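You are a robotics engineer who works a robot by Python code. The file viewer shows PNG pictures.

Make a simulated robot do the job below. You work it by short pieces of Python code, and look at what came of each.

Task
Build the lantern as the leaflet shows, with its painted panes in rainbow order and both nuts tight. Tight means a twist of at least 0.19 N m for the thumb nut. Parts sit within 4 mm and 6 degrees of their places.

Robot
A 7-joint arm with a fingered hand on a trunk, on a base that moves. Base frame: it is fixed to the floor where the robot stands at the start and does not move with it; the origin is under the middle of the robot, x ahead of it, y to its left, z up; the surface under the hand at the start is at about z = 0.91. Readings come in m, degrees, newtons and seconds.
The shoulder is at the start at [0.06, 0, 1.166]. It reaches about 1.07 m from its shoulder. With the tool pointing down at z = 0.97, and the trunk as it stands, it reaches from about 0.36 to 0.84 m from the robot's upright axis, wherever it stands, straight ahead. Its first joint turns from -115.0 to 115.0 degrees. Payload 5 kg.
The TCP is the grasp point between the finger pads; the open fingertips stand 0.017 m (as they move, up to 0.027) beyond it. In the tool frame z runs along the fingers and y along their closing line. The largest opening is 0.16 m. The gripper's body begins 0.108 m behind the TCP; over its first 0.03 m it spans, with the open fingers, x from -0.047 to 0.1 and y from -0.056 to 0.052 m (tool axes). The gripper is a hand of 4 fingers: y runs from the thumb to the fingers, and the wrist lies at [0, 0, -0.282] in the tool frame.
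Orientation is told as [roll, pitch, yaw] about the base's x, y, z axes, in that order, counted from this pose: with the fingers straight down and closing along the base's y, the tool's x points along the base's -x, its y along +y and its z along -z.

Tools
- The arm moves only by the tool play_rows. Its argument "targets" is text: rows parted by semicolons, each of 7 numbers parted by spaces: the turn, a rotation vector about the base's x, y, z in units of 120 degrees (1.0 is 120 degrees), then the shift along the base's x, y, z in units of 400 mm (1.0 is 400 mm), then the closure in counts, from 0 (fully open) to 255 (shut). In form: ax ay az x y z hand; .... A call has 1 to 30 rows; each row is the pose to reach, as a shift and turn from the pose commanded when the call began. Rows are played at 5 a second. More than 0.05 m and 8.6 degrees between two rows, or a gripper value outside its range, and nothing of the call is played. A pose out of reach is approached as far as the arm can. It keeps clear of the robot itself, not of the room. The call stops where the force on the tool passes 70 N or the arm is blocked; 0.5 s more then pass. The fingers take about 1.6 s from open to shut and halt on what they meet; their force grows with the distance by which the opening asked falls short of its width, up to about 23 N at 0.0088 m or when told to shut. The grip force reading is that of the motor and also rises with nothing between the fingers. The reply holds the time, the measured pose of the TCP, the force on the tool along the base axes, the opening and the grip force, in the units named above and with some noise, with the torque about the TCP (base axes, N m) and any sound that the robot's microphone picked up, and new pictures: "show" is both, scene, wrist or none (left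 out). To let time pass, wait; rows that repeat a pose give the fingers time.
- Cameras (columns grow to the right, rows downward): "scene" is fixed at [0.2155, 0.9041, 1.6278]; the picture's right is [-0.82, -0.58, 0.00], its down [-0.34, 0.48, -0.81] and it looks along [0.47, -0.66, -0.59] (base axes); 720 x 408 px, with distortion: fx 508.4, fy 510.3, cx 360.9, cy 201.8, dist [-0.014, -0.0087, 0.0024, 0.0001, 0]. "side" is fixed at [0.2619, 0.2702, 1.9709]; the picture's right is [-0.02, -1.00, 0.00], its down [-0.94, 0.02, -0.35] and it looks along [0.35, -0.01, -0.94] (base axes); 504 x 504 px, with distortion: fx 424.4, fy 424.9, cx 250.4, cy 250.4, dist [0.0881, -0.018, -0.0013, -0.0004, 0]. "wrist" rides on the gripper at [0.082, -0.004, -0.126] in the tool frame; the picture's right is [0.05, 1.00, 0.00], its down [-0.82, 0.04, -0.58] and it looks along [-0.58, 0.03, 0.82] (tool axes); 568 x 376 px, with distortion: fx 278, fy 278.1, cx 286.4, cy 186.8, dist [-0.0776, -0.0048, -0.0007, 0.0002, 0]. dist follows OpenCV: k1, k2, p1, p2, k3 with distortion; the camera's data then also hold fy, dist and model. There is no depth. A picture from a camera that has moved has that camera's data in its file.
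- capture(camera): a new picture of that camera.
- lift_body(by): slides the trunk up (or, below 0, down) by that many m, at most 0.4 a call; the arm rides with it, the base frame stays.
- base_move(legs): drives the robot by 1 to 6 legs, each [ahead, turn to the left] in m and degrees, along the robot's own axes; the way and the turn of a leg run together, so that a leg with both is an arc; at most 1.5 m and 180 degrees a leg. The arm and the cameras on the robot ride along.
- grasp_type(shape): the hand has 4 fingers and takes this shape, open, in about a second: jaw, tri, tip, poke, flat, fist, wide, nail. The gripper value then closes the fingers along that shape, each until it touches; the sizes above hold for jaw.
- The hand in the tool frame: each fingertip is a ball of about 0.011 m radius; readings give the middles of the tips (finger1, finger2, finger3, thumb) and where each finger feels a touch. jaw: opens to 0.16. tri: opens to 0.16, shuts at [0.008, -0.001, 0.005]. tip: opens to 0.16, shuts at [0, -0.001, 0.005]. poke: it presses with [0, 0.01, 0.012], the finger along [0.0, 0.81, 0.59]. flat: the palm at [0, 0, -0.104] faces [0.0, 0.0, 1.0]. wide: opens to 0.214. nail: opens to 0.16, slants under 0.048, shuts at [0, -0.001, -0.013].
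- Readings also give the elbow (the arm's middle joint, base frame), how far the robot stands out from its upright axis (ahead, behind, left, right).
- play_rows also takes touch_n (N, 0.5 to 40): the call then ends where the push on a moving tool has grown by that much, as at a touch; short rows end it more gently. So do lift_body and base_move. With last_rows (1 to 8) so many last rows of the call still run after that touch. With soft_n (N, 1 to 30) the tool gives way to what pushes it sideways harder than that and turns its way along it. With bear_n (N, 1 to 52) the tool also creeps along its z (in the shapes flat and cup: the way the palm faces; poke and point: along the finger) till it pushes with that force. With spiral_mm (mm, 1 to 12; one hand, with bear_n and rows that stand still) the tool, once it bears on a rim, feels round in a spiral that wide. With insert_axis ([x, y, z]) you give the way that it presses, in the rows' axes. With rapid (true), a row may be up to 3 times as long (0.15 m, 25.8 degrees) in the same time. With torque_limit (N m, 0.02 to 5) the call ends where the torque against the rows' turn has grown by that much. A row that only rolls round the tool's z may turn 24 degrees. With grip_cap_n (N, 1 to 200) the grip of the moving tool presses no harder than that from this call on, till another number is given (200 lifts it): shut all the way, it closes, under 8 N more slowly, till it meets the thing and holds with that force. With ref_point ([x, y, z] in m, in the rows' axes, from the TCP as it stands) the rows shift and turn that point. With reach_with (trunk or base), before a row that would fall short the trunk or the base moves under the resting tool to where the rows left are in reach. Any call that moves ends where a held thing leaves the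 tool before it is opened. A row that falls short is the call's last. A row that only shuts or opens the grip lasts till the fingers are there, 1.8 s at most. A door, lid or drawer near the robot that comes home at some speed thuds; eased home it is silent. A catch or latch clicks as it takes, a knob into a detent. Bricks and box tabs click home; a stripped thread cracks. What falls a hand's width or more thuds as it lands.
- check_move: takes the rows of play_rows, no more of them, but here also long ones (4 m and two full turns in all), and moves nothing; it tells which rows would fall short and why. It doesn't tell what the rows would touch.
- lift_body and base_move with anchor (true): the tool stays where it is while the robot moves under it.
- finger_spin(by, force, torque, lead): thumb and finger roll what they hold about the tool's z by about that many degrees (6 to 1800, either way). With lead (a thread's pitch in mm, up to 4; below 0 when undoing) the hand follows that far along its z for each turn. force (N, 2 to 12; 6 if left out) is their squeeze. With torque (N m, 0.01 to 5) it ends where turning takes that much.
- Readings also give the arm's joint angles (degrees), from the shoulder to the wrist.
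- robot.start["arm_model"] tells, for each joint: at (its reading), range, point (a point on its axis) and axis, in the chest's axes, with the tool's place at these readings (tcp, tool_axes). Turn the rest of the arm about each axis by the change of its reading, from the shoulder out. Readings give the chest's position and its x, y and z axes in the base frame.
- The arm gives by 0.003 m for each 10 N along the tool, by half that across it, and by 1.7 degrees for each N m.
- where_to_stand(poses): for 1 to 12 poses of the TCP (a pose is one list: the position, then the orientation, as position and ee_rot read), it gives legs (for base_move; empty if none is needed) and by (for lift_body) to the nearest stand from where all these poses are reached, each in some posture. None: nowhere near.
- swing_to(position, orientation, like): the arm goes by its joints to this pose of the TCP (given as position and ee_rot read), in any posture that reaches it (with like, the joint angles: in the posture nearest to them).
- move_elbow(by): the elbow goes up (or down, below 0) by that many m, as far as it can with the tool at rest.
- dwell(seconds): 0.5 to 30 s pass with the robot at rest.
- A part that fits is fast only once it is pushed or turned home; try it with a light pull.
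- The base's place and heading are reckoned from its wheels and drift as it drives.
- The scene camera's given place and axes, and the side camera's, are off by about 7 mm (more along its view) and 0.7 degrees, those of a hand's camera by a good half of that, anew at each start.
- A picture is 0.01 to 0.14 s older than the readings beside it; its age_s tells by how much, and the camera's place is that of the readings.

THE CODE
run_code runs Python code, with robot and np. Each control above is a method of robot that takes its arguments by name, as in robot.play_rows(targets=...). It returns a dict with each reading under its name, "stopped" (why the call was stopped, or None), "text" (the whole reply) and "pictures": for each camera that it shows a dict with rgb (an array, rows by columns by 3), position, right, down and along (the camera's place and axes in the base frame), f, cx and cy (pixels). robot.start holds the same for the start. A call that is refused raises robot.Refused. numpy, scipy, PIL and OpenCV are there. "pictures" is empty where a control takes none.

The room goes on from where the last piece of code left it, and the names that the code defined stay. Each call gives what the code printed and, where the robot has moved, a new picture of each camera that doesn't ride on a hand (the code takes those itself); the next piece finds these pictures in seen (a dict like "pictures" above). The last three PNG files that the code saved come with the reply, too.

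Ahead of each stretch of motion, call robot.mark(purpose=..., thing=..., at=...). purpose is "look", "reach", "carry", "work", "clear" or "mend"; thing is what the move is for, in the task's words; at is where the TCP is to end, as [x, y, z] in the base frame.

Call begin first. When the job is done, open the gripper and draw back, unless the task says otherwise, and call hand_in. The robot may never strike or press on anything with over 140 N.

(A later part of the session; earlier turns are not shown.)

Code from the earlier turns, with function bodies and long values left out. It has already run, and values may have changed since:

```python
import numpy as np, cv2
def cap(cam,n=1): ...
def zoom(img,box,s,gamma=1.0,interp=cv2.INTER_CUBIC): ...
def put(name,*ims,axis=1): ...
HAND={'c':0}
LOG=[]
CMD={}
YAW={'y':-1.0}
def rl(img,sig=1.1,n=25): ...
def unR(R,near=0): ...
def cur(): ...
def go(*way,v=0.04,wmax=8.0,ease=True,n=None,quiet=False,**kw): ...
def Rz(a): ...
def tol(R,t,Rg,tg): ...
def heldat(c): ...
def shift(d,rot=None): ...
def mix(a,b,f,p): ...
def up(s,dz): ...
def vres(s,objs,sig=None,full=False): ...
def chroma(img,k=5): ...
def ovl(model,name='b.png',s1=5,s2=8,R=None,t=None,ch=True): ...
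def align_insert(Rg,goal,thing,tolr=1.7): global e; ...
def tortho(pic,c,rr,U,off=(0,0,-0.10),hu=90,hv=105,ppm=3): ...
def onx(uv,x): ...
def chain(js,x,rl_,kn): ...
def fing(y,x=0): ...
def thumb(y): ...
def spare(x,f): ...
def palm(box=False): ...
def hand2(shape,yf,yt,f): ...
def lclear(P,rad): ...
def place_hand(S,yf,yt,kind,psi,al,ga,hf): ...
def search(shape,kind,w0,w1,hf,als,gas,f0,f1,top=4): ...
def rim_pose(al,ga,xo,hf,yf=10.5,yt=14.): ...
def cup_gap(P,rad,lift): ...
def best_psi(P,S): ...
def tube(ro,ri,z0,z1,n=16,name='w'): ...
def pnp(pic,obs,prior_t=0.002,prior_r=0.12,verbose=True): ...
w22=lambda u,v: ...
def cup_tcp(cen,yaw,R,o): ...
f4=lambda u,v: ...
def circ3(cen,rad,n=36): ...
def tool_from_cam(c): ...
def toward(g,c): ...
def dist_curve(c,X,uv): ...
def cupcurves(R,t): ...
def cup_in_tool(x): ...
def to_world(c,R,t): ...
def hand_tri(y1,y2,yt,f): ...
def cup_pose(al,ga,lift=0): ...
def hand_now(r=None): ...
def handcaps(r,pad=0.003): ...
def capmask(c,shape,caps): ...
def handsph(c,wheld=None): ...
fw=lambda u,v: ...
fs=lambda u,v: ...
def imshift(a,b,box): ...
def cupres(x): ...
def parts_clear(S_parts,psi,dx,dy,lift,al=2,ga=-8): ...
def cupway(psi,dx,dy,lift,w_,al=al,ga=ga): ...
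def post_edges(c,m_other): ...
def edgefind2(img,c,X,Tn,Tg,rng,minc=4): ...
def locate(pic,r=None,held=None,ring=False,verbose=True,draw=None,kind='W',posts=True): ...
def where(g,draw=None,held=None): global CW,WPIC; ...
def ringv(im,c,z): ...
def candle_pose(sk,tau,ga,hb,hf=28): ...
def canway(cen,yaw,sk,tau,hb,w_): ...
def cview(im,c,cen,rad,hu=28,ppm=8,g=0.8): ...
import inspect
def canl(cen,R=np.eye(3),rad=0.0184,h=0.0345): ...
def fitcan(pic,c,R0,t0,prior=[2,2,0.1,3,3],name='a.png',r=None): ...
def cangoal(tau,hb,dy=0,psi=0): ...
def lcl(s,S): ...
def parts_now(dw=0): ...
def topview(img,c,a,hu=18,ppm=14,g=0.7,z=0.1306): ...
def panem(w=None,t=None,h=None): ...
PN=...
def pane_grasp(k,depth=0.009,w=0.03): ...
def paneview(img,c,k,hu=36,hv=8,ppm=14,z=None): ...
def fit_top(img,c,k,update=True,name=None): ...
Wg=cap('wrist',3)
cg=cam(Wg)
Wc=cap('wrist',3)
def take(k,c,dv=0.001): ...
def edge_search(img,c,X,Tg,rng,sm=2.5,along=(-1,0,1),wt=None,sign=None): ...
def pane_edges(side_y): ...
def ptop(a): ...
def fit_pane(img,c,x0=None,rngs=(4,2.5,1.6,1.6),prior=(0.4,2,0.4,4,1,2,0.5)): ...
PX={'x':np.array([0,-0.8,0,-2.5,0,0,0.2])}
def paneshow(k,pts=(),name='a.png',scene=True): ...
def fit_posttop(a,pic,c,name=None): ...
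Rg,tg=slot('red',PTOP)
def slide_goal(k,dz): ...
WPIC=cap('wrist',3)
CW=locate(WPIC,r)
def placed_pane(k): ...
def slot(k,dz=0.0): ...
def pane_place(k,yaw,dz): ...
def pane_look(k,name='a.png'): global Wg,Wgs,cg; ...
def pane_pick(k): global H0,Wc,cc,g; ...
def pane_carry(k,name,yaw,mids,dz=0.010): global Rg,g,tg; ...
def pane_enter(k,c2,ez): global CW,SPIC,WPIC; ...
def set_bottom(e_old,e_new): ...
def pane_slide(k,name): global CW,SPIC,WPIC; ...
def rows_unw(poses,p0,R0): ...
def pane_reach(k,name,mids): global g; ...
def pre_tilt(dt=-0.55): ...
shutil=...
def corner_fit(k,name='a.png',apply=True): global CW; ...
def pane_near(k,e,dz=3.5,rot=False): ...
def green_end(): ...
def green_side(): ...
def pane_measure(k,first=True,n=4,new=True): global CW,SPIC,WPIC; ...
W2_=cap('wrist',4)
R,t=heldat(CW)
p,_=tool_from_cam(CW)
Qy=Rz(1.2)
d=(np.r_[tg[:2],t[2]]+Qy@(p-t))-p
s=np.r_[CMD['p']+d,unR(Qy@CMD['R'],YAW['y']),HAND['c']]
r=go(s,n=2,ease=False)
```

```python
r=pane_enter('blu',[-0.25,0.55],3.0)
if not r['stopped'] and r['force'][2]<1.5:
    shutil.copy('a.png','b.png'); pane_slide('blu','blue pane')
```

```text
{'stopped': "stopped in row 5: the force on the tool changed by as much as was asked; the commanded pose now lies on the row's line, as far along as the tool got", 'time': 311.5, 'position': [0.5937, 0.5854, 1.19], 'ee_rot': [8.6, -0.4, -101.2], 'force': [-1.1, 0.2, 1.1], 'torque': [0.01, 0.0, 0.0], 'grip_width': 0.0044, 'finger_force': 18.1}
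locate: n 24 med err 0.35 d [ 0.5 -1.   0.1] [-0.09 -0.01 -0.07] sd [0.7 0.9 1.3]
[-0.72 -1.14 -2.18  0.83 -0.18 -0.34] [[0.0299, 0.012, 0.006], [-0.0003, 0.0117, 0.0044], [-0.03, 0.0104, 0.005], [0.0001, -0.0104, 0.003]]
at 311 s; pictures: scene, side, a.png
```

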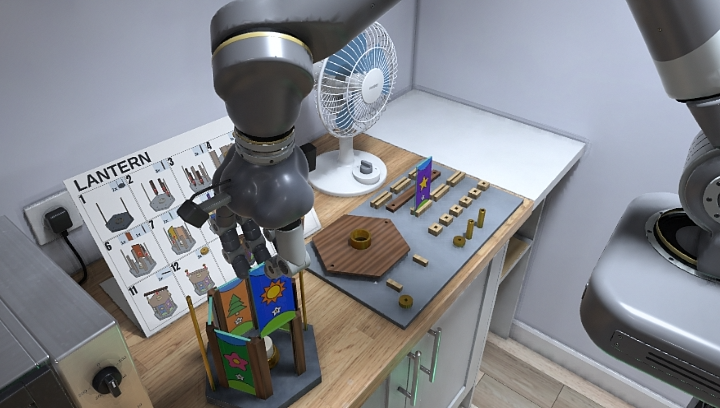

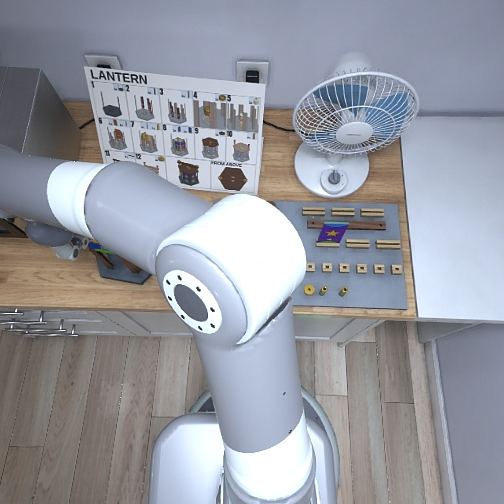

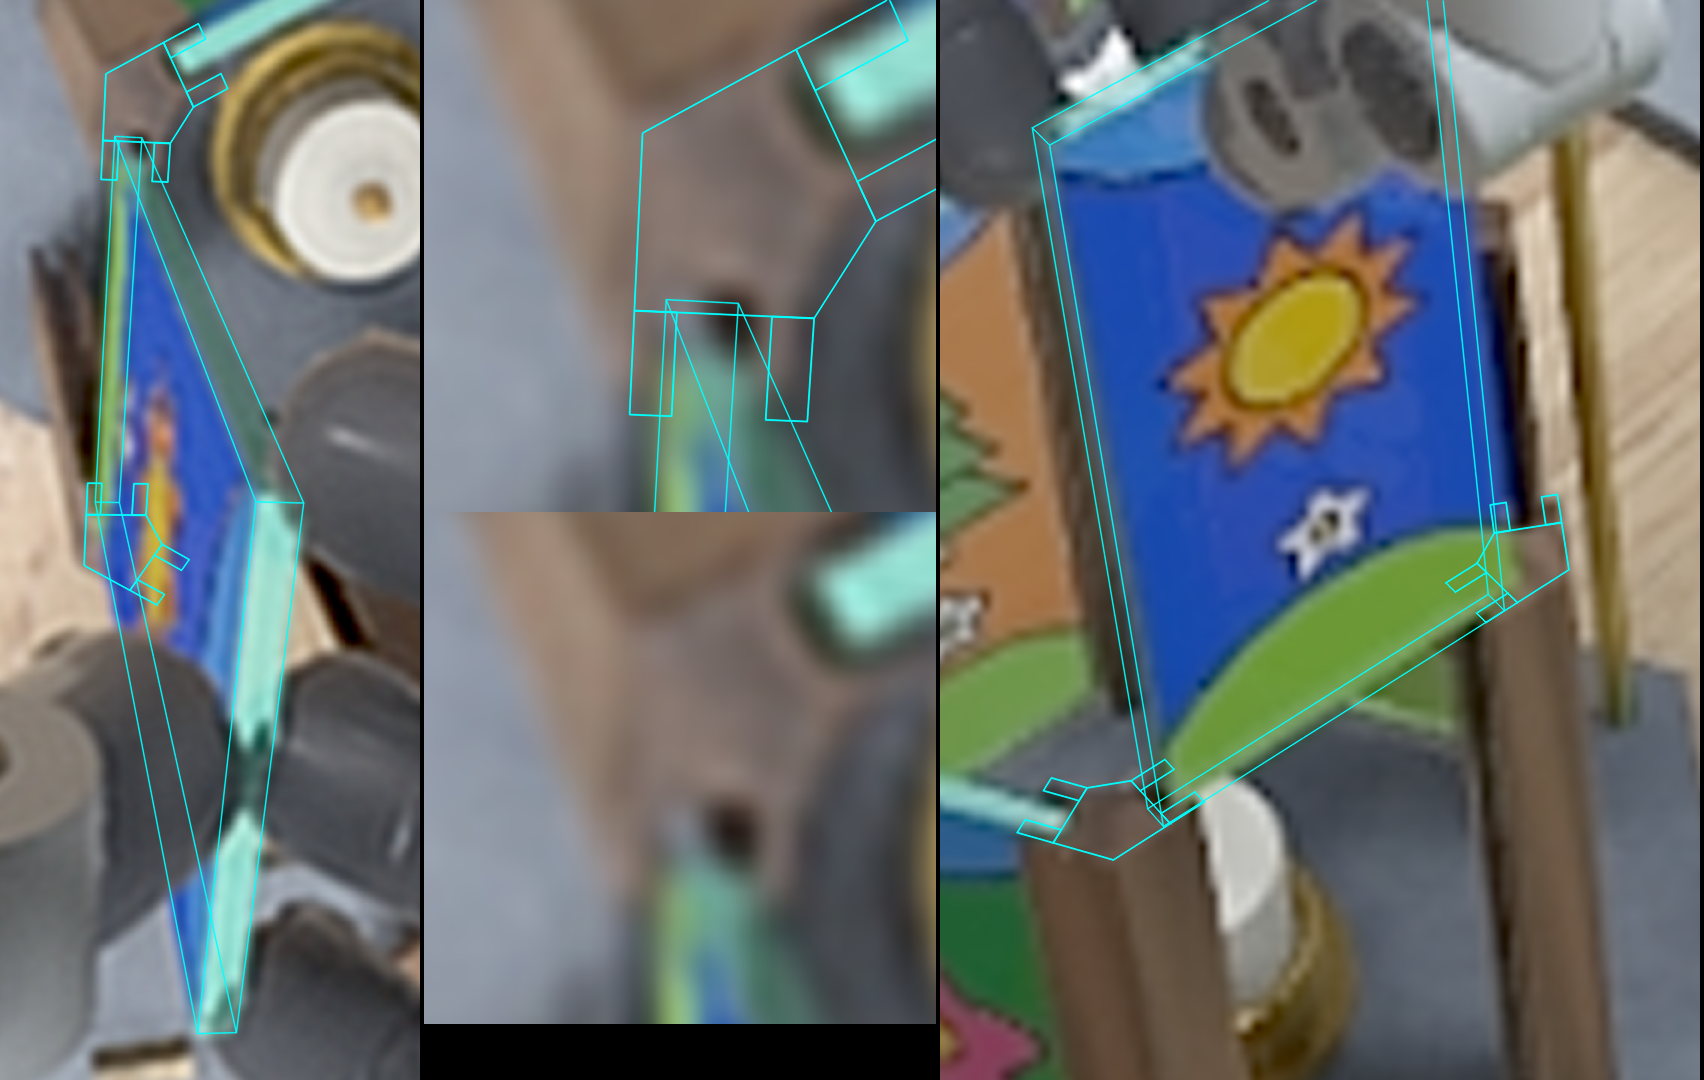

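```python
robot.mark(purpose='mend',thing='blue pane',at=[float(v) for v in CMD['p']-[0,0,0.108]])
e0=tol(*heldat(CW),Rg,tg); set_bottom(e0,e0+np.r_[2.0,0.0,0,0,0,0])
r=go(shift(np.array([0,0,0.003])),shift(Rg@np.r_[-1.2,0.5,4.0]*1e-3),n=2,ease=False); print(r['fingertips'])
e=pane_measure('blu',True)
```

```text
{'stopped': None, 'time': 312.4, 'position': [0.5963, 0.5849, 1.1932], 'ee_rot': [8.6, -0.3, -101.2], 'force': [-0.2, 0.5, -0.8], 'torque': [-0.01, 0.0, 0.01], 'grip_width': 0.0037, 'finger_force': 18.1}
[[0.0299, 0.012, 0.006], [-0.0003, 0.0117, 0.0044], [-0.0303, 0.0117, 0.005], [0.0001, -0.0104, 0.003]]
locate: n 27 med err 0.30 d [ 0.  -1.1  1.1] [-0.1  -0.02 -0.07] sd [0.6 0.8 1.2]
pane fit [-0.22  0.14 -0.26 -2.24 -0.94 -0.77  0.4 ] n 30 med 0.19 ends [-0.31  0.08  0.35] [ True  True  True]
green side [-0.6 -0.9 -0.9 -0.9 -0.9 -0.9 -0.8 -0.8 -0.7 -0.7 -0.7 -0.7 -0.6 -0.7 -0.8 -0.9 -0.9]
near post [-0.41  0.03  0.  ]
green end -1.1 offset [-0.39 -0.7   1.27  0.53 -0.57  0.38] swing -0.37 corners y [-0.89, -0.51]
at 312 s; pictures: scene, side, a.png
```

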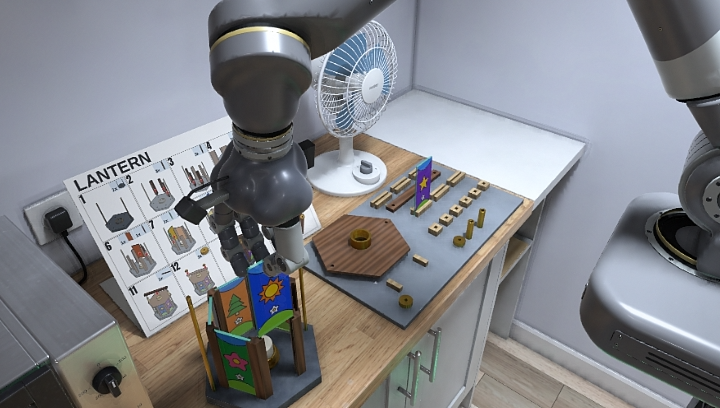

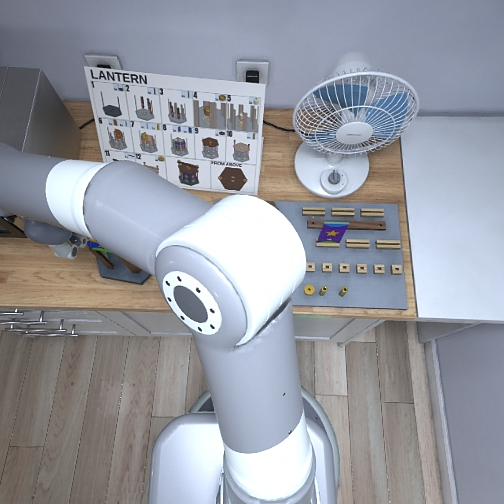

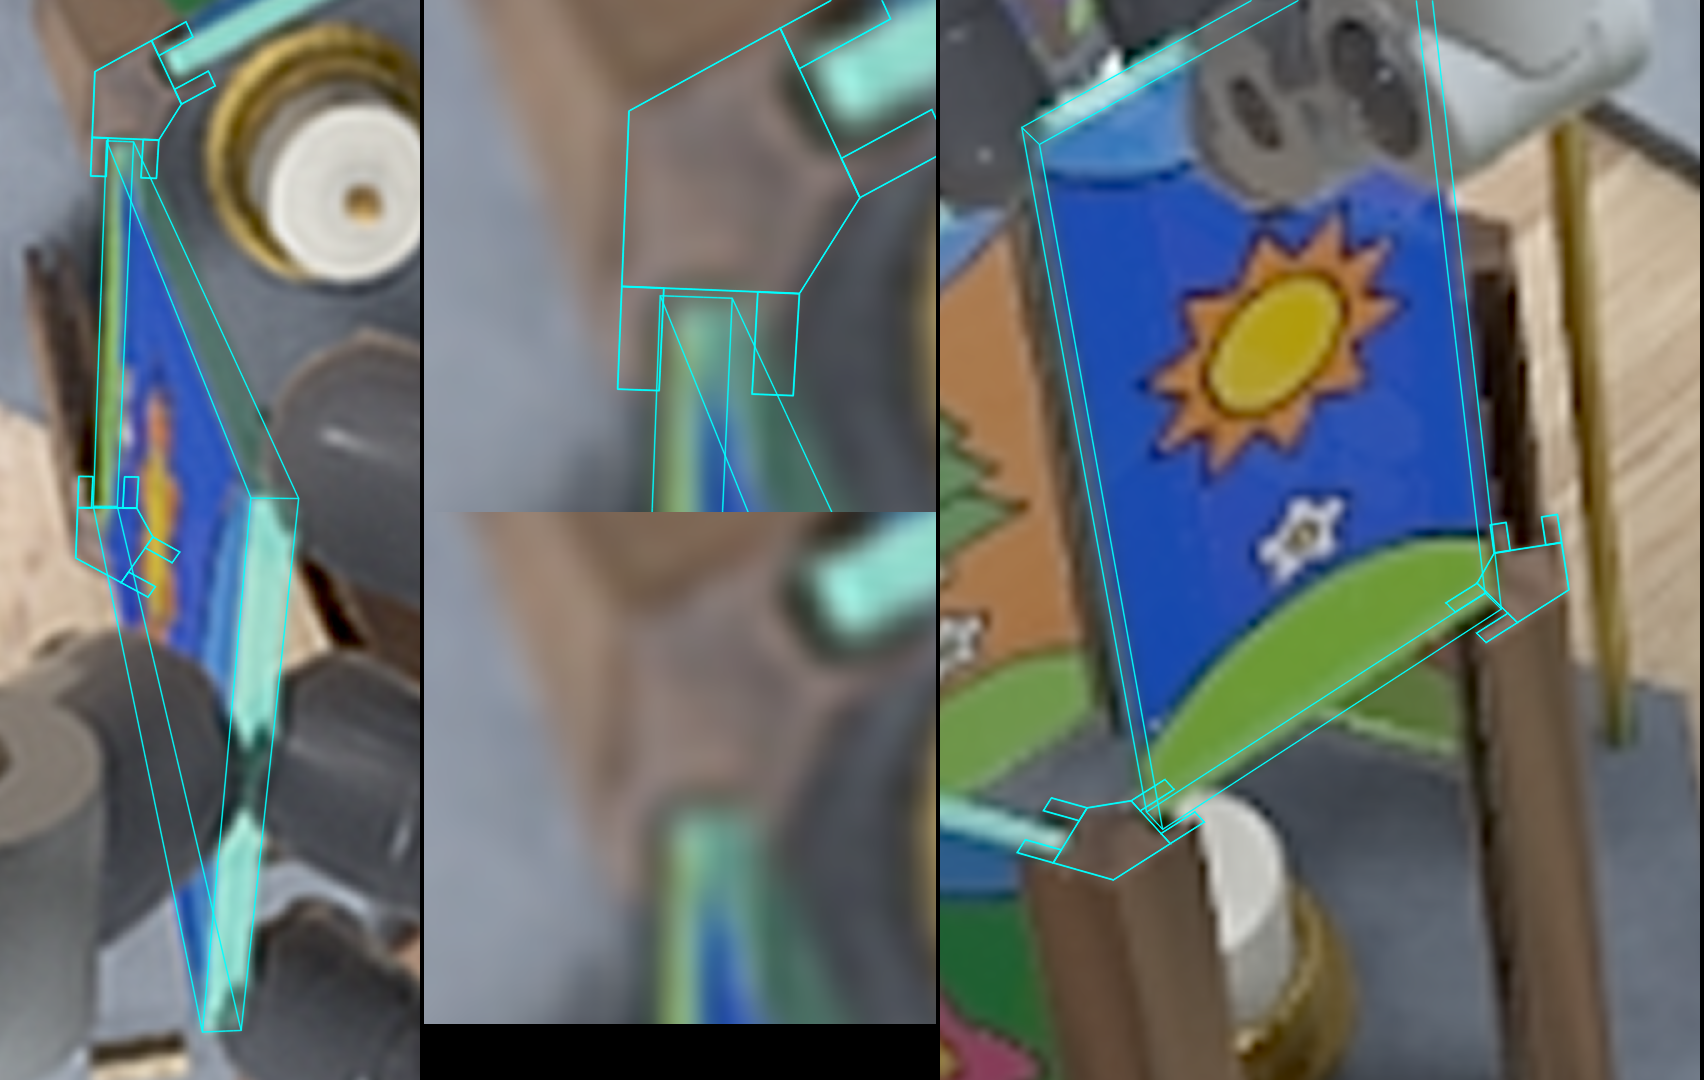

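```python
robot.mark(purpose='work',thing='blue pane',at=[float(v) for v in CMD['p']-[0,0,0.11]])
r=pane_enter('blu',[-0.4,-0.7],2.6)
if not r['stopped'] and r['force'][2]<1.5:
    shutil.copy('a.png','b.png'); pane_slide('blu','blue pane')
```

```text
{'stopped': None, 'time': 313.7, 'position': [0.5958, 0.5856, 1.1841], 'ee_rot': [8.6, -0.3, -101.2], 'force': [-0.5, 0.7, -0.6], 'torque': [0.03, 0.01, 0.0], 'grip_width': 0.0037, 'finger_force': 18.4}
locate: n 26 med err 0.18 d [ 0.8 -1.  -0.1] [-0.09 -0.   -0.05] sd [0.6 0.8 1.2]
[-0.4  -0.36 -8.57  0.5  -0.55  0.53] [[0.0299, 0.012, 0.006], [-0.0003, 0.0117, 0.0044], [-0.0303, 0.0117, 0.005], [0.0001, -0.0104, 0.003]]
slide [   1.1   -1.8 -100.9]
{'stopped': None, 'time': 318.4, 'position': [0.5943, 0.584, 1.0821], 'ee_rot': [8.6, -0.3, -101.2], 'force': [0.5, -0.3, -1.2], 'torque': [0.0, 0.02, 0.0], 'grip_width': 0.0038, 'finger_force': 18.4}
locate: n 14 med err 0.19 d [-0.1 -0.2  1. ] [-0.09 -0.01 -0.07] sd [0.6 0.5 1.1]
[ 1.4  0.5 22.7  0.6 -0.5  0.5]
{'stopped': None, 'time': 319.9, 'position': [0.5944, 0.5838, 1.0825], 'ee_rot': [8.6, -0.3, -101.2], 'force': [0.0, -0.1, -0.7], 'torque': [-0.01, 0.0, -0.01], 'grip_width': 0.021, 'finger_force': 0.1}
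[[0.0303, 0.021, 0.0056], [-0.0002, 0.0207, 0.0066], [-0.0295, 0.0219, 0.007], [0.0002, -0.0229, 0.0042]] {}
locate: n 24 med err 0.33 d [-0.3 -0.3  1.2] [-0.1  -0.   -0.08] sd [0.5 0.5 1. ]
at 320 s; pictures: scene, side, b.png, a.png
```

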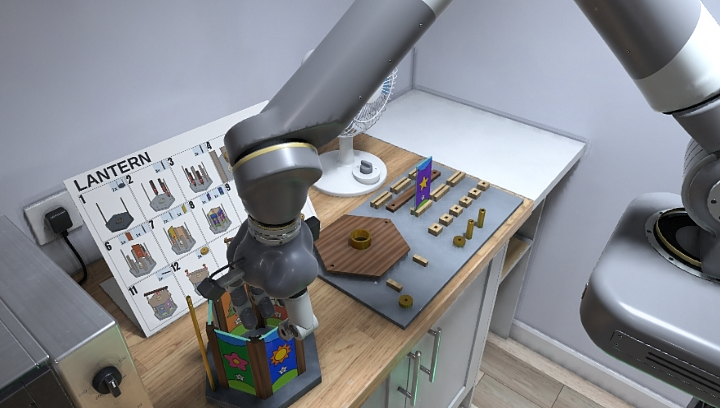

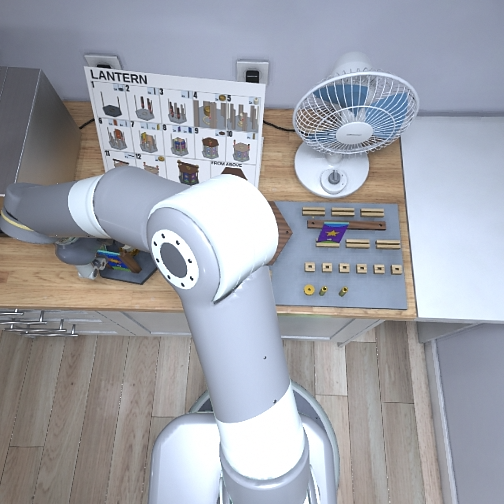

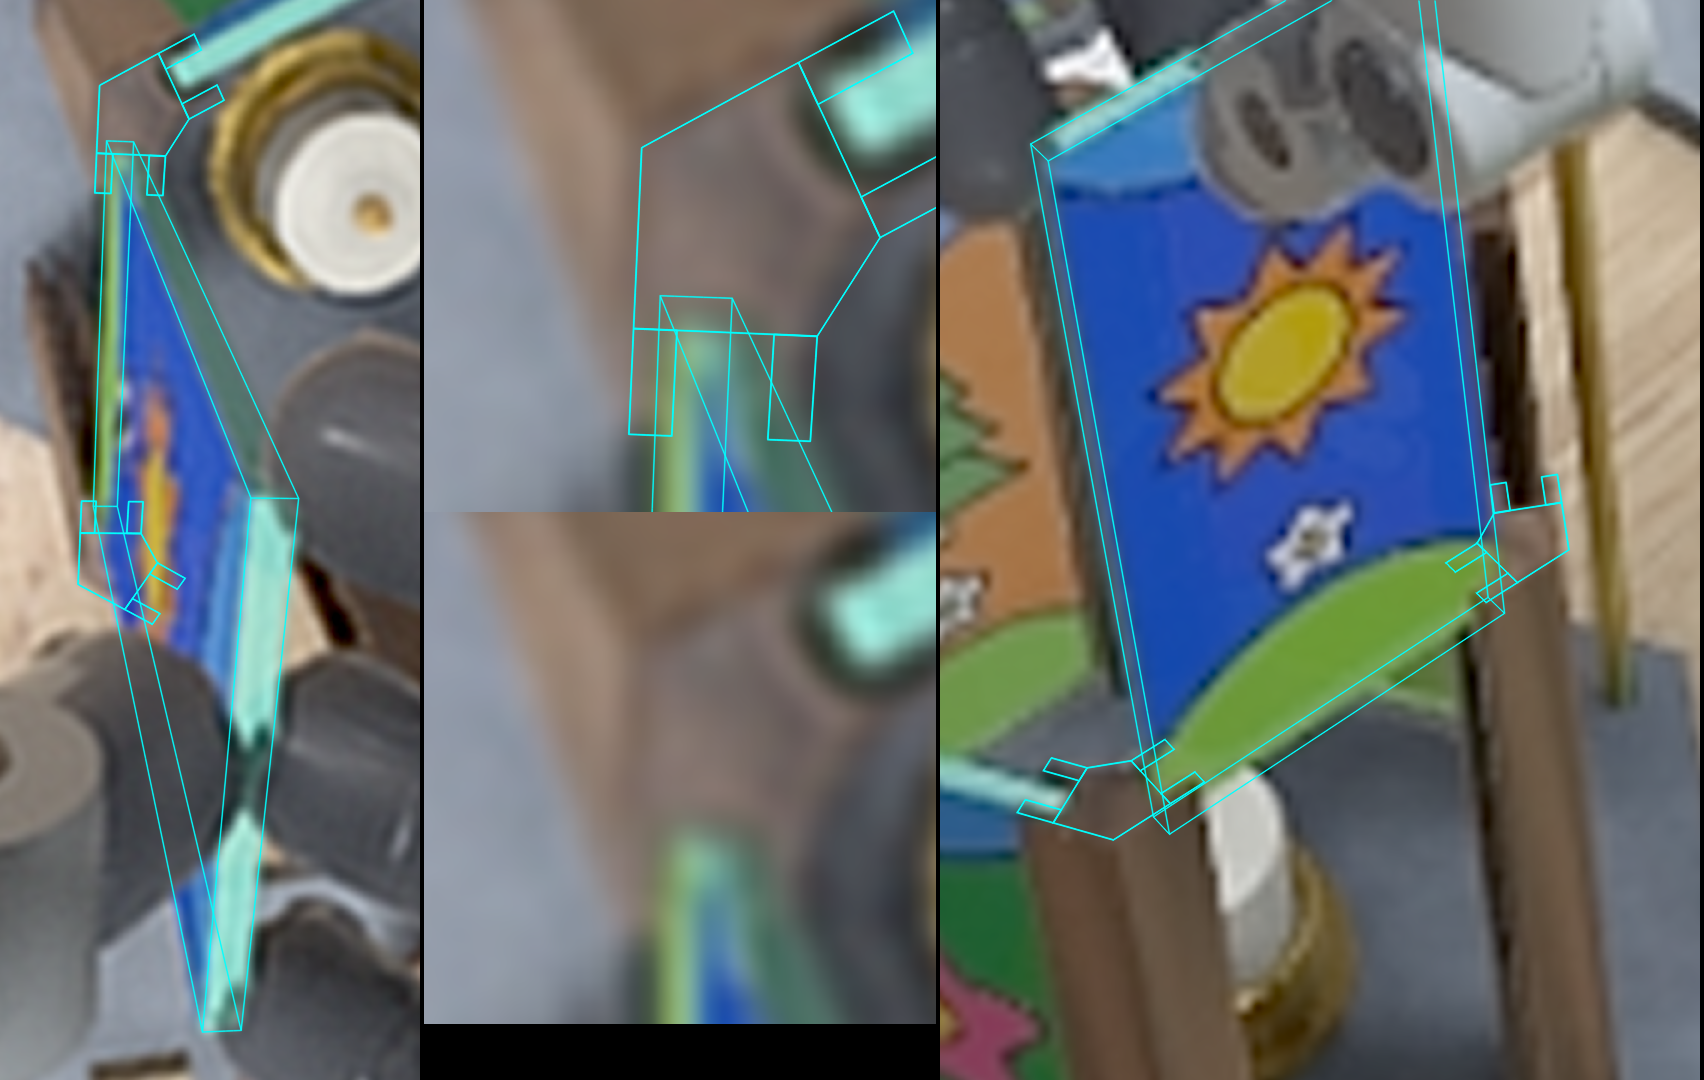

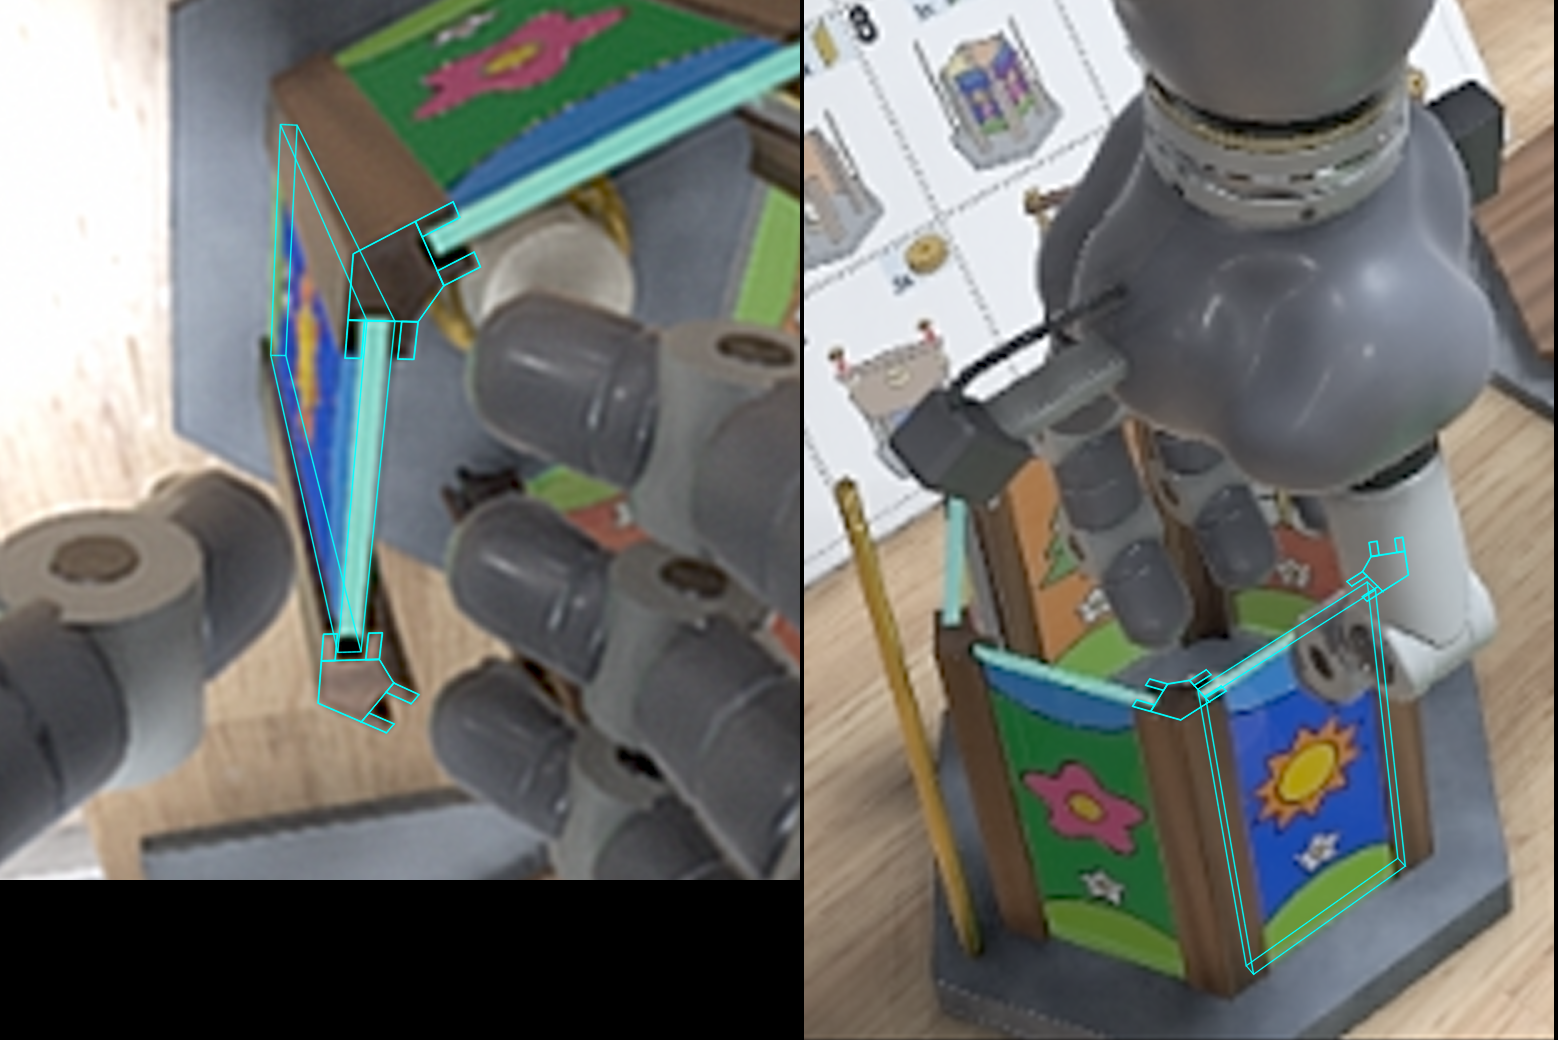

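```python
PN['pur']['R']=Rz(-93.5); PN['pur']['t']+=Rz(-93.5)@[0.0005,0.0003,0]
pane_reach('pur','purple pane',lambda s0,g:[up(s0,0.022),mix(s0,g,0.1,[0.555,0.54,1.125]),mix(s0,g,0.3,[0.55,0.44,1.13]),mix(s0,g,1,[0.65,0.09,1.10])])
```

```text
clear: hand-rod0 32mm @0.24 [37.0, 48.0, -8.0]; hand-Lblu 33mm @0.00 [-2.0, -24.0, 7.0]; hand-post300 33mm @0.00 [-32.0, 21.0, 8.0]; hand-post240 33mm @0.00 [28.0, 21.0, 8.0]; hand-Lgrn 35mm @0.00 [28.0, 21.0, 8.0]
clear: hand-post240 15mm @0.00 [28.0, 21.0, 8.0]; hand-post300 16mm @0.00 [-32.0, 21.0, 8.0]; hand-Lblu 17mm @0.00 [-2.0, -24.0, 7.0]
every row is in reach
{'stopped': None, 'time': 324.4, 'position': [0.6562, 0.0544, 1.0742], 'ee_rot': [4.7, 0.2, -93.4], 'force': [0.8, -0.5, 0.2], 'torque': [-0.01, -0.02, -0.01], 'grip_width': 0.0217, 'finger_force': 0.0}
pur ends -29.7 27.6 width 57.3 centre -1.05 0.70 yaw 0.05 thick 3.8
off [ 1.3 -1.1 24.4] [0.16 0.19 0.36]
at 324 s; pictures: scene, side, b.png, a.png
```

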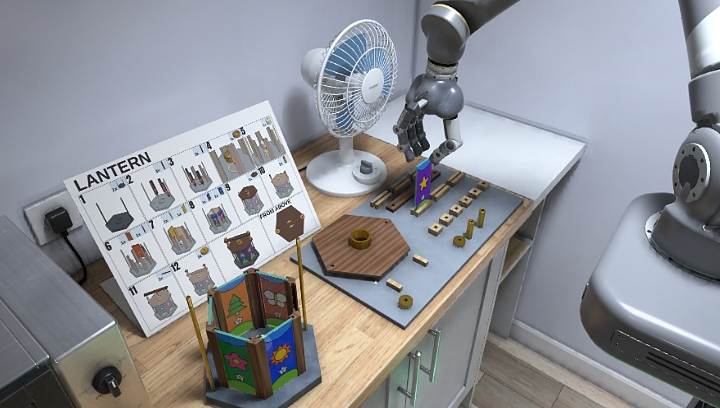

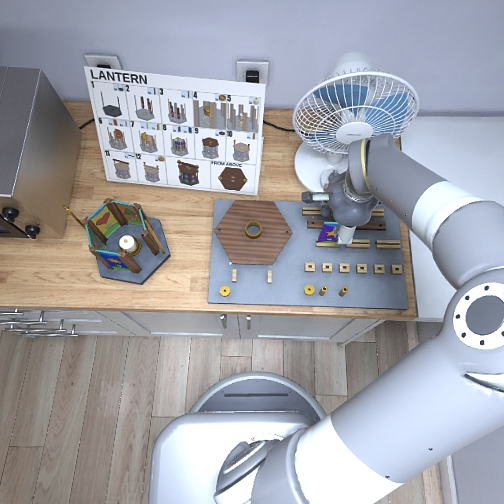

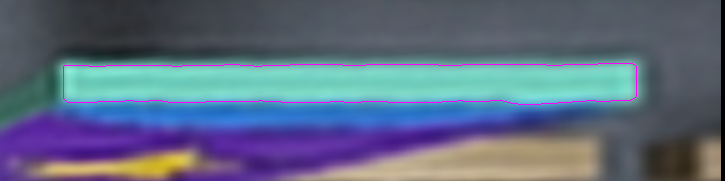

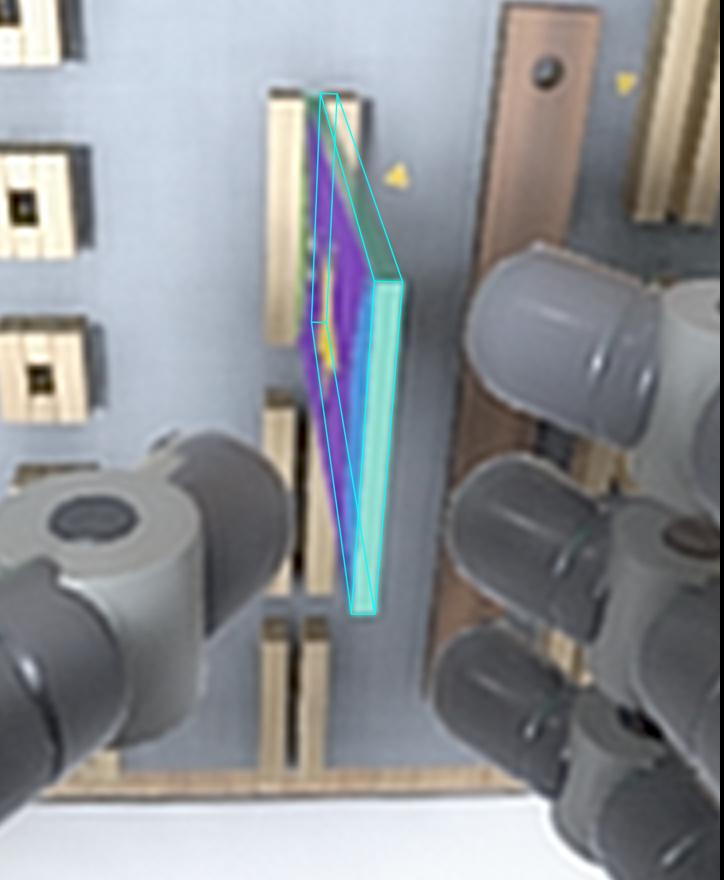

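```python
Wbar,cbar=Wg,cg; Sroof=cap('scene',6); Droof=cap('side',6)
ok=pane_pick('pur'); print(ok)
```

```text
{'stopped': None, 'time': 325.7, 'position': [0.6597, 0.0556, 1.0495], 'ee_rot': [4.6, 0.2, -93.4], 'force': [-0.4, 0.0, 0.4], 'torque': [0.01, 0.01, -0.02], 'grip_width': 0.0217, 'finger_force': 0.0}
pur ends -28.6 28.6 width 57.2 centre -0.00 -0.41 yaw -0.03 thick 3.8
off [-1.   1.  -0.6] [0.18 0.24 0.25]
{'stopped': None, 'time': 328.2, 'position': [0.6583, 0.0548, 1.0494], 'ee_rot': [4.7, 0.2, -93.4], 'force': [-0.2, -0.7, -0.1], 'torque': [-0.02, 0.0, 0.04], 'grip_width': 0.0049, 'finger_force': 18.1}
[[0.0293, 0.012, 0.0052], [0.0006, 0.0108, 0.0055], [-0.0294, 0.0109, 0.0065], [-0.0002, -0.0115, 0.002]] [[0.0285, 0.0027, 0.0046], [0.0, 0.0031, 0.0051], [-0.0291, 0.0031, 0.0048], [0.0003, -0.0006, 0.0043]]
pane fit [-0.57  0.67 -0.13 -1.4  -0.   -0.39  0.38] n 27 med 0.19 ends [-0.38 -0.03  0.03] [ True  True  True]
True
at 328 s; pictures: scene, side, b.png, a.png
```

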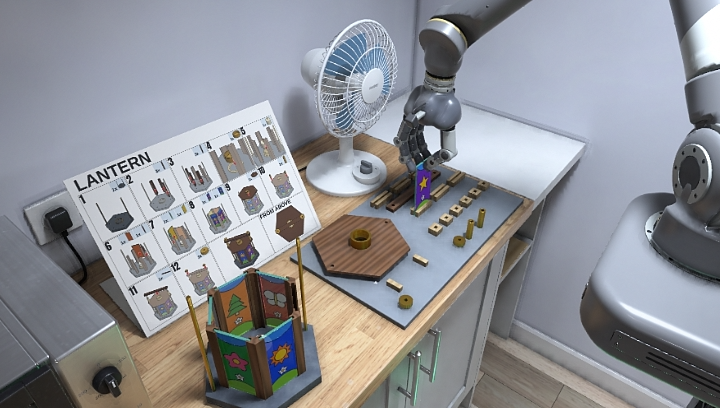

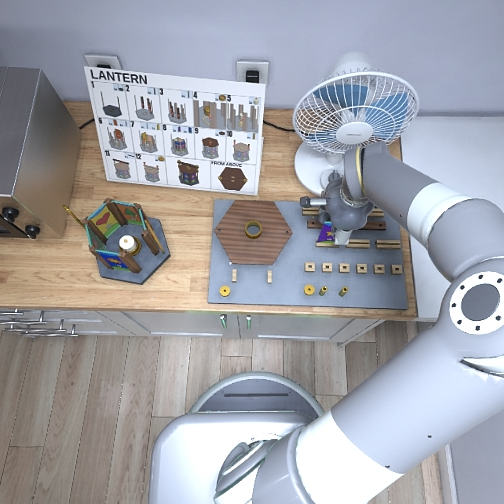

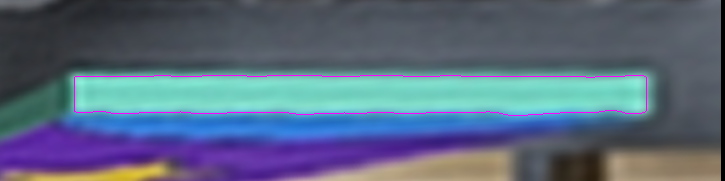

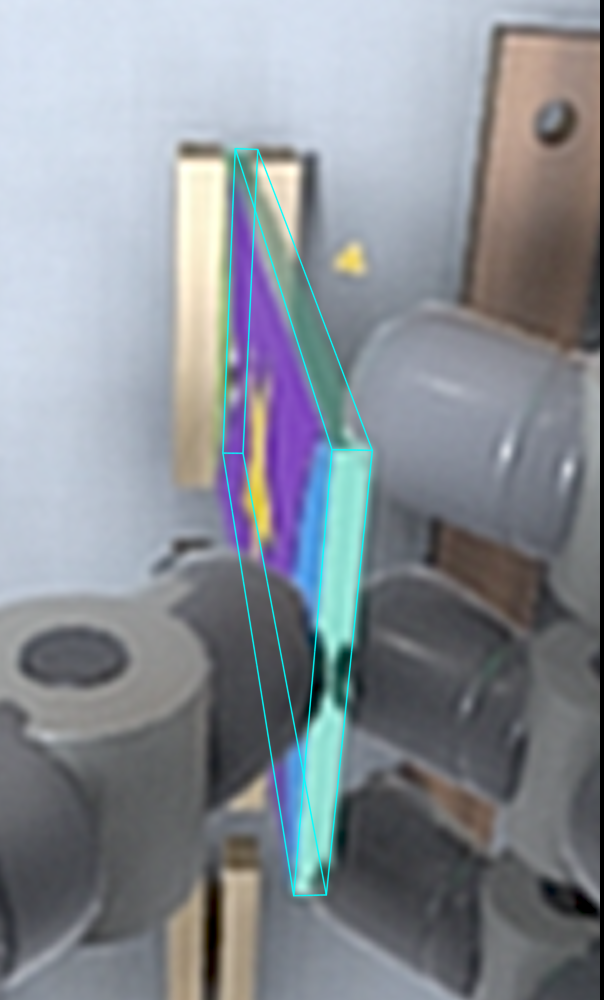

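```python
exec(inspect.getsource(pane_measure).replace("green_side()+0.15","green_side()+0.35"))
PX['x'][3]=-2.0; pre_tilt(-0.8)
e=pane_carry('pur','purple pane',-42.4,lambda s0,g:[up(s0,0.024),mix(s0,g,0.1,[0.64,0.13,1.14]),mix(s0,g,0.9,[0.585,0.44,1.225]),mix(s0,g,1,[0.60,0.515,1.222])])
```

```text
clear: held-rod0 14mm @0.92 [-29.0, -10.0, 88.0]; held-Lred 16mm @0.99 [-29.0, -15.0, 126.0]; held-Lblu 16mm @0.99 [25.0, -15.0, 127.0]; held-table 26mm @0.00 [25.0, -15.0, 127.0]; held-roof 51mm @0.08 [25.0, -15.0, 127.0]; hand-rod0 53mm @0.99 [-32.0, 11.0, 8.0]
every row is in reach
{'stopped': None, 'time': 332.8, 'position': [0.6135, 0.5239, 1.2007], 'ee_rot': [7.5, 0.4, -41.7], 'force': [0.7, 0.0, -1.2], 'torque': [0.0, 0.04, -0.01], 'grip_width': 0.0037, 'finger_force': 18.5}
locate: n 20 med err 0.15 d [-1.7  0.5 -0. ] [-0.11 -0.02 -0.08] sd [0.8 0.7 1.8]
pane fit [-0.48  0.42 -0.35 -2.8  -0.   -0.81  0.38] n 28 med 0.19 ends [-0.13 -0.09  0.29] [ True  True  True]
green side [-2.  -2.3 -2.2  4.  -2.1 -2.1 -2.3 -2.3 -2.4 -2.4 -2.4 -2.4 -2.4 -2.3 -2.2 -2.2 -2.3]
near post [0.3 0.3 0. ]
green end 0.5 offset [-0.81 -2.73  8.74 -1.01 -0.14 -0.13] swing -0.19 corners y [-2.67, -2.8]
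at 333 s; pictures: scene, side, a.png
```

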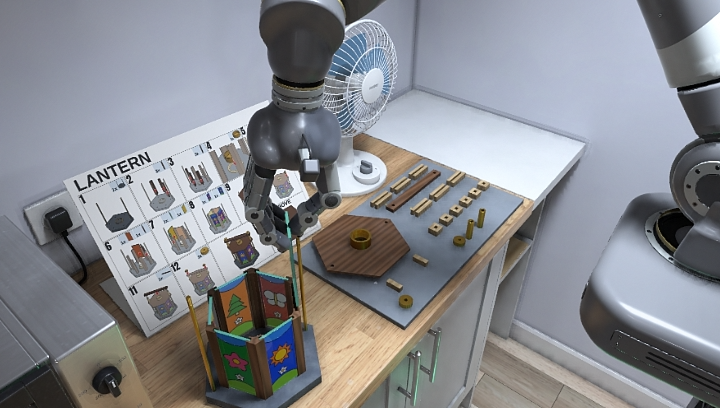

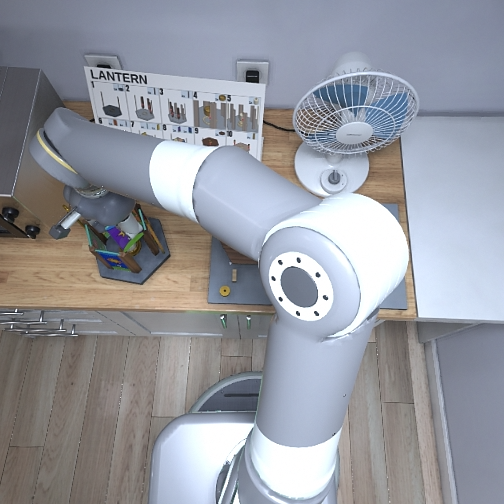

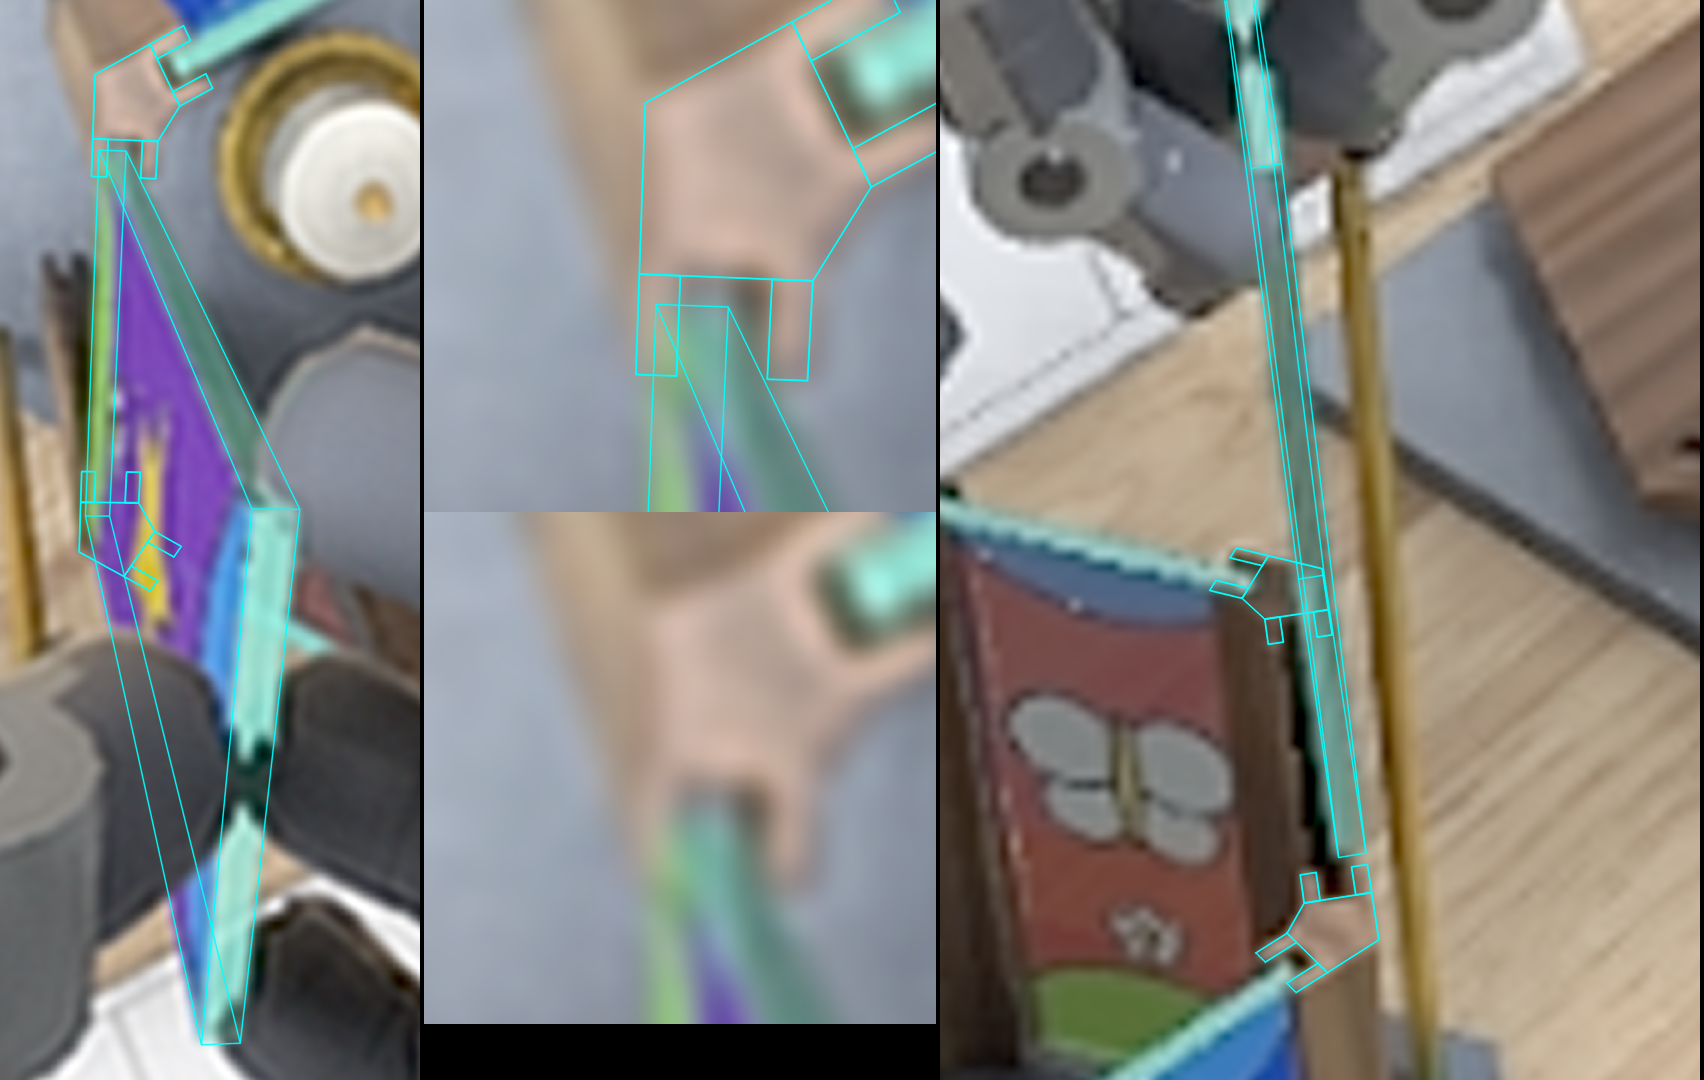

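```python
e[1]+=0.25
r=go(shift(-Rg@np.r_[e[0],e[1],e[2]-3.2]*1e-3),n=3,ease=False); print(r['fingertips']); e=pane_measure('pur',True)
```

```text
{'stopped': None, 'time': 333.8, 'position': [0.6175, 0.5239, 1.1945], 'ee_rot': [7.5, 0.4, -41.7], 'force': [0.5, 0.5, -0.1], 'torque': [0.03, 0.02, -0.02], 'grip_width': 0.0037, 'finger_force': 18.1}
[[0.0299, 0.0107, 0.0073], [0.0006, 0.0108, 0.0055], [-0.0294, 0.0109, 0.0065], [-0.0002, -0.0115, 0.002]]
locate: n 32 med err 0.10 d [-0.7 -0.7  0. ] [-0.1  -0.01 -0.08] sd [0.7 0.7 1.3]
pane fit [-0.44  0.3  -0.41 -3.67 -0.19 -0.84  0.38] n 28 med 0.20 ends [-0.01  0.02  0.68] [ True  True  True]
green side [-0.2 -0.4 -0.4 -0.2 -0.2 -0.2 -0.4 -0.4 -0.5 -0.4 -0.4 -0.3 -0.3 -0.4 -0.5 -0.5 -0.5]
near post [0. 0. 0.]
green end 0.1 offset [ 0.75 -0.14  3.86 -0.9  -0.23 -0.21] swing -0.19 corners y [-0.03, -0.25]
at 334 s; pictures: scene, side, a.png
```

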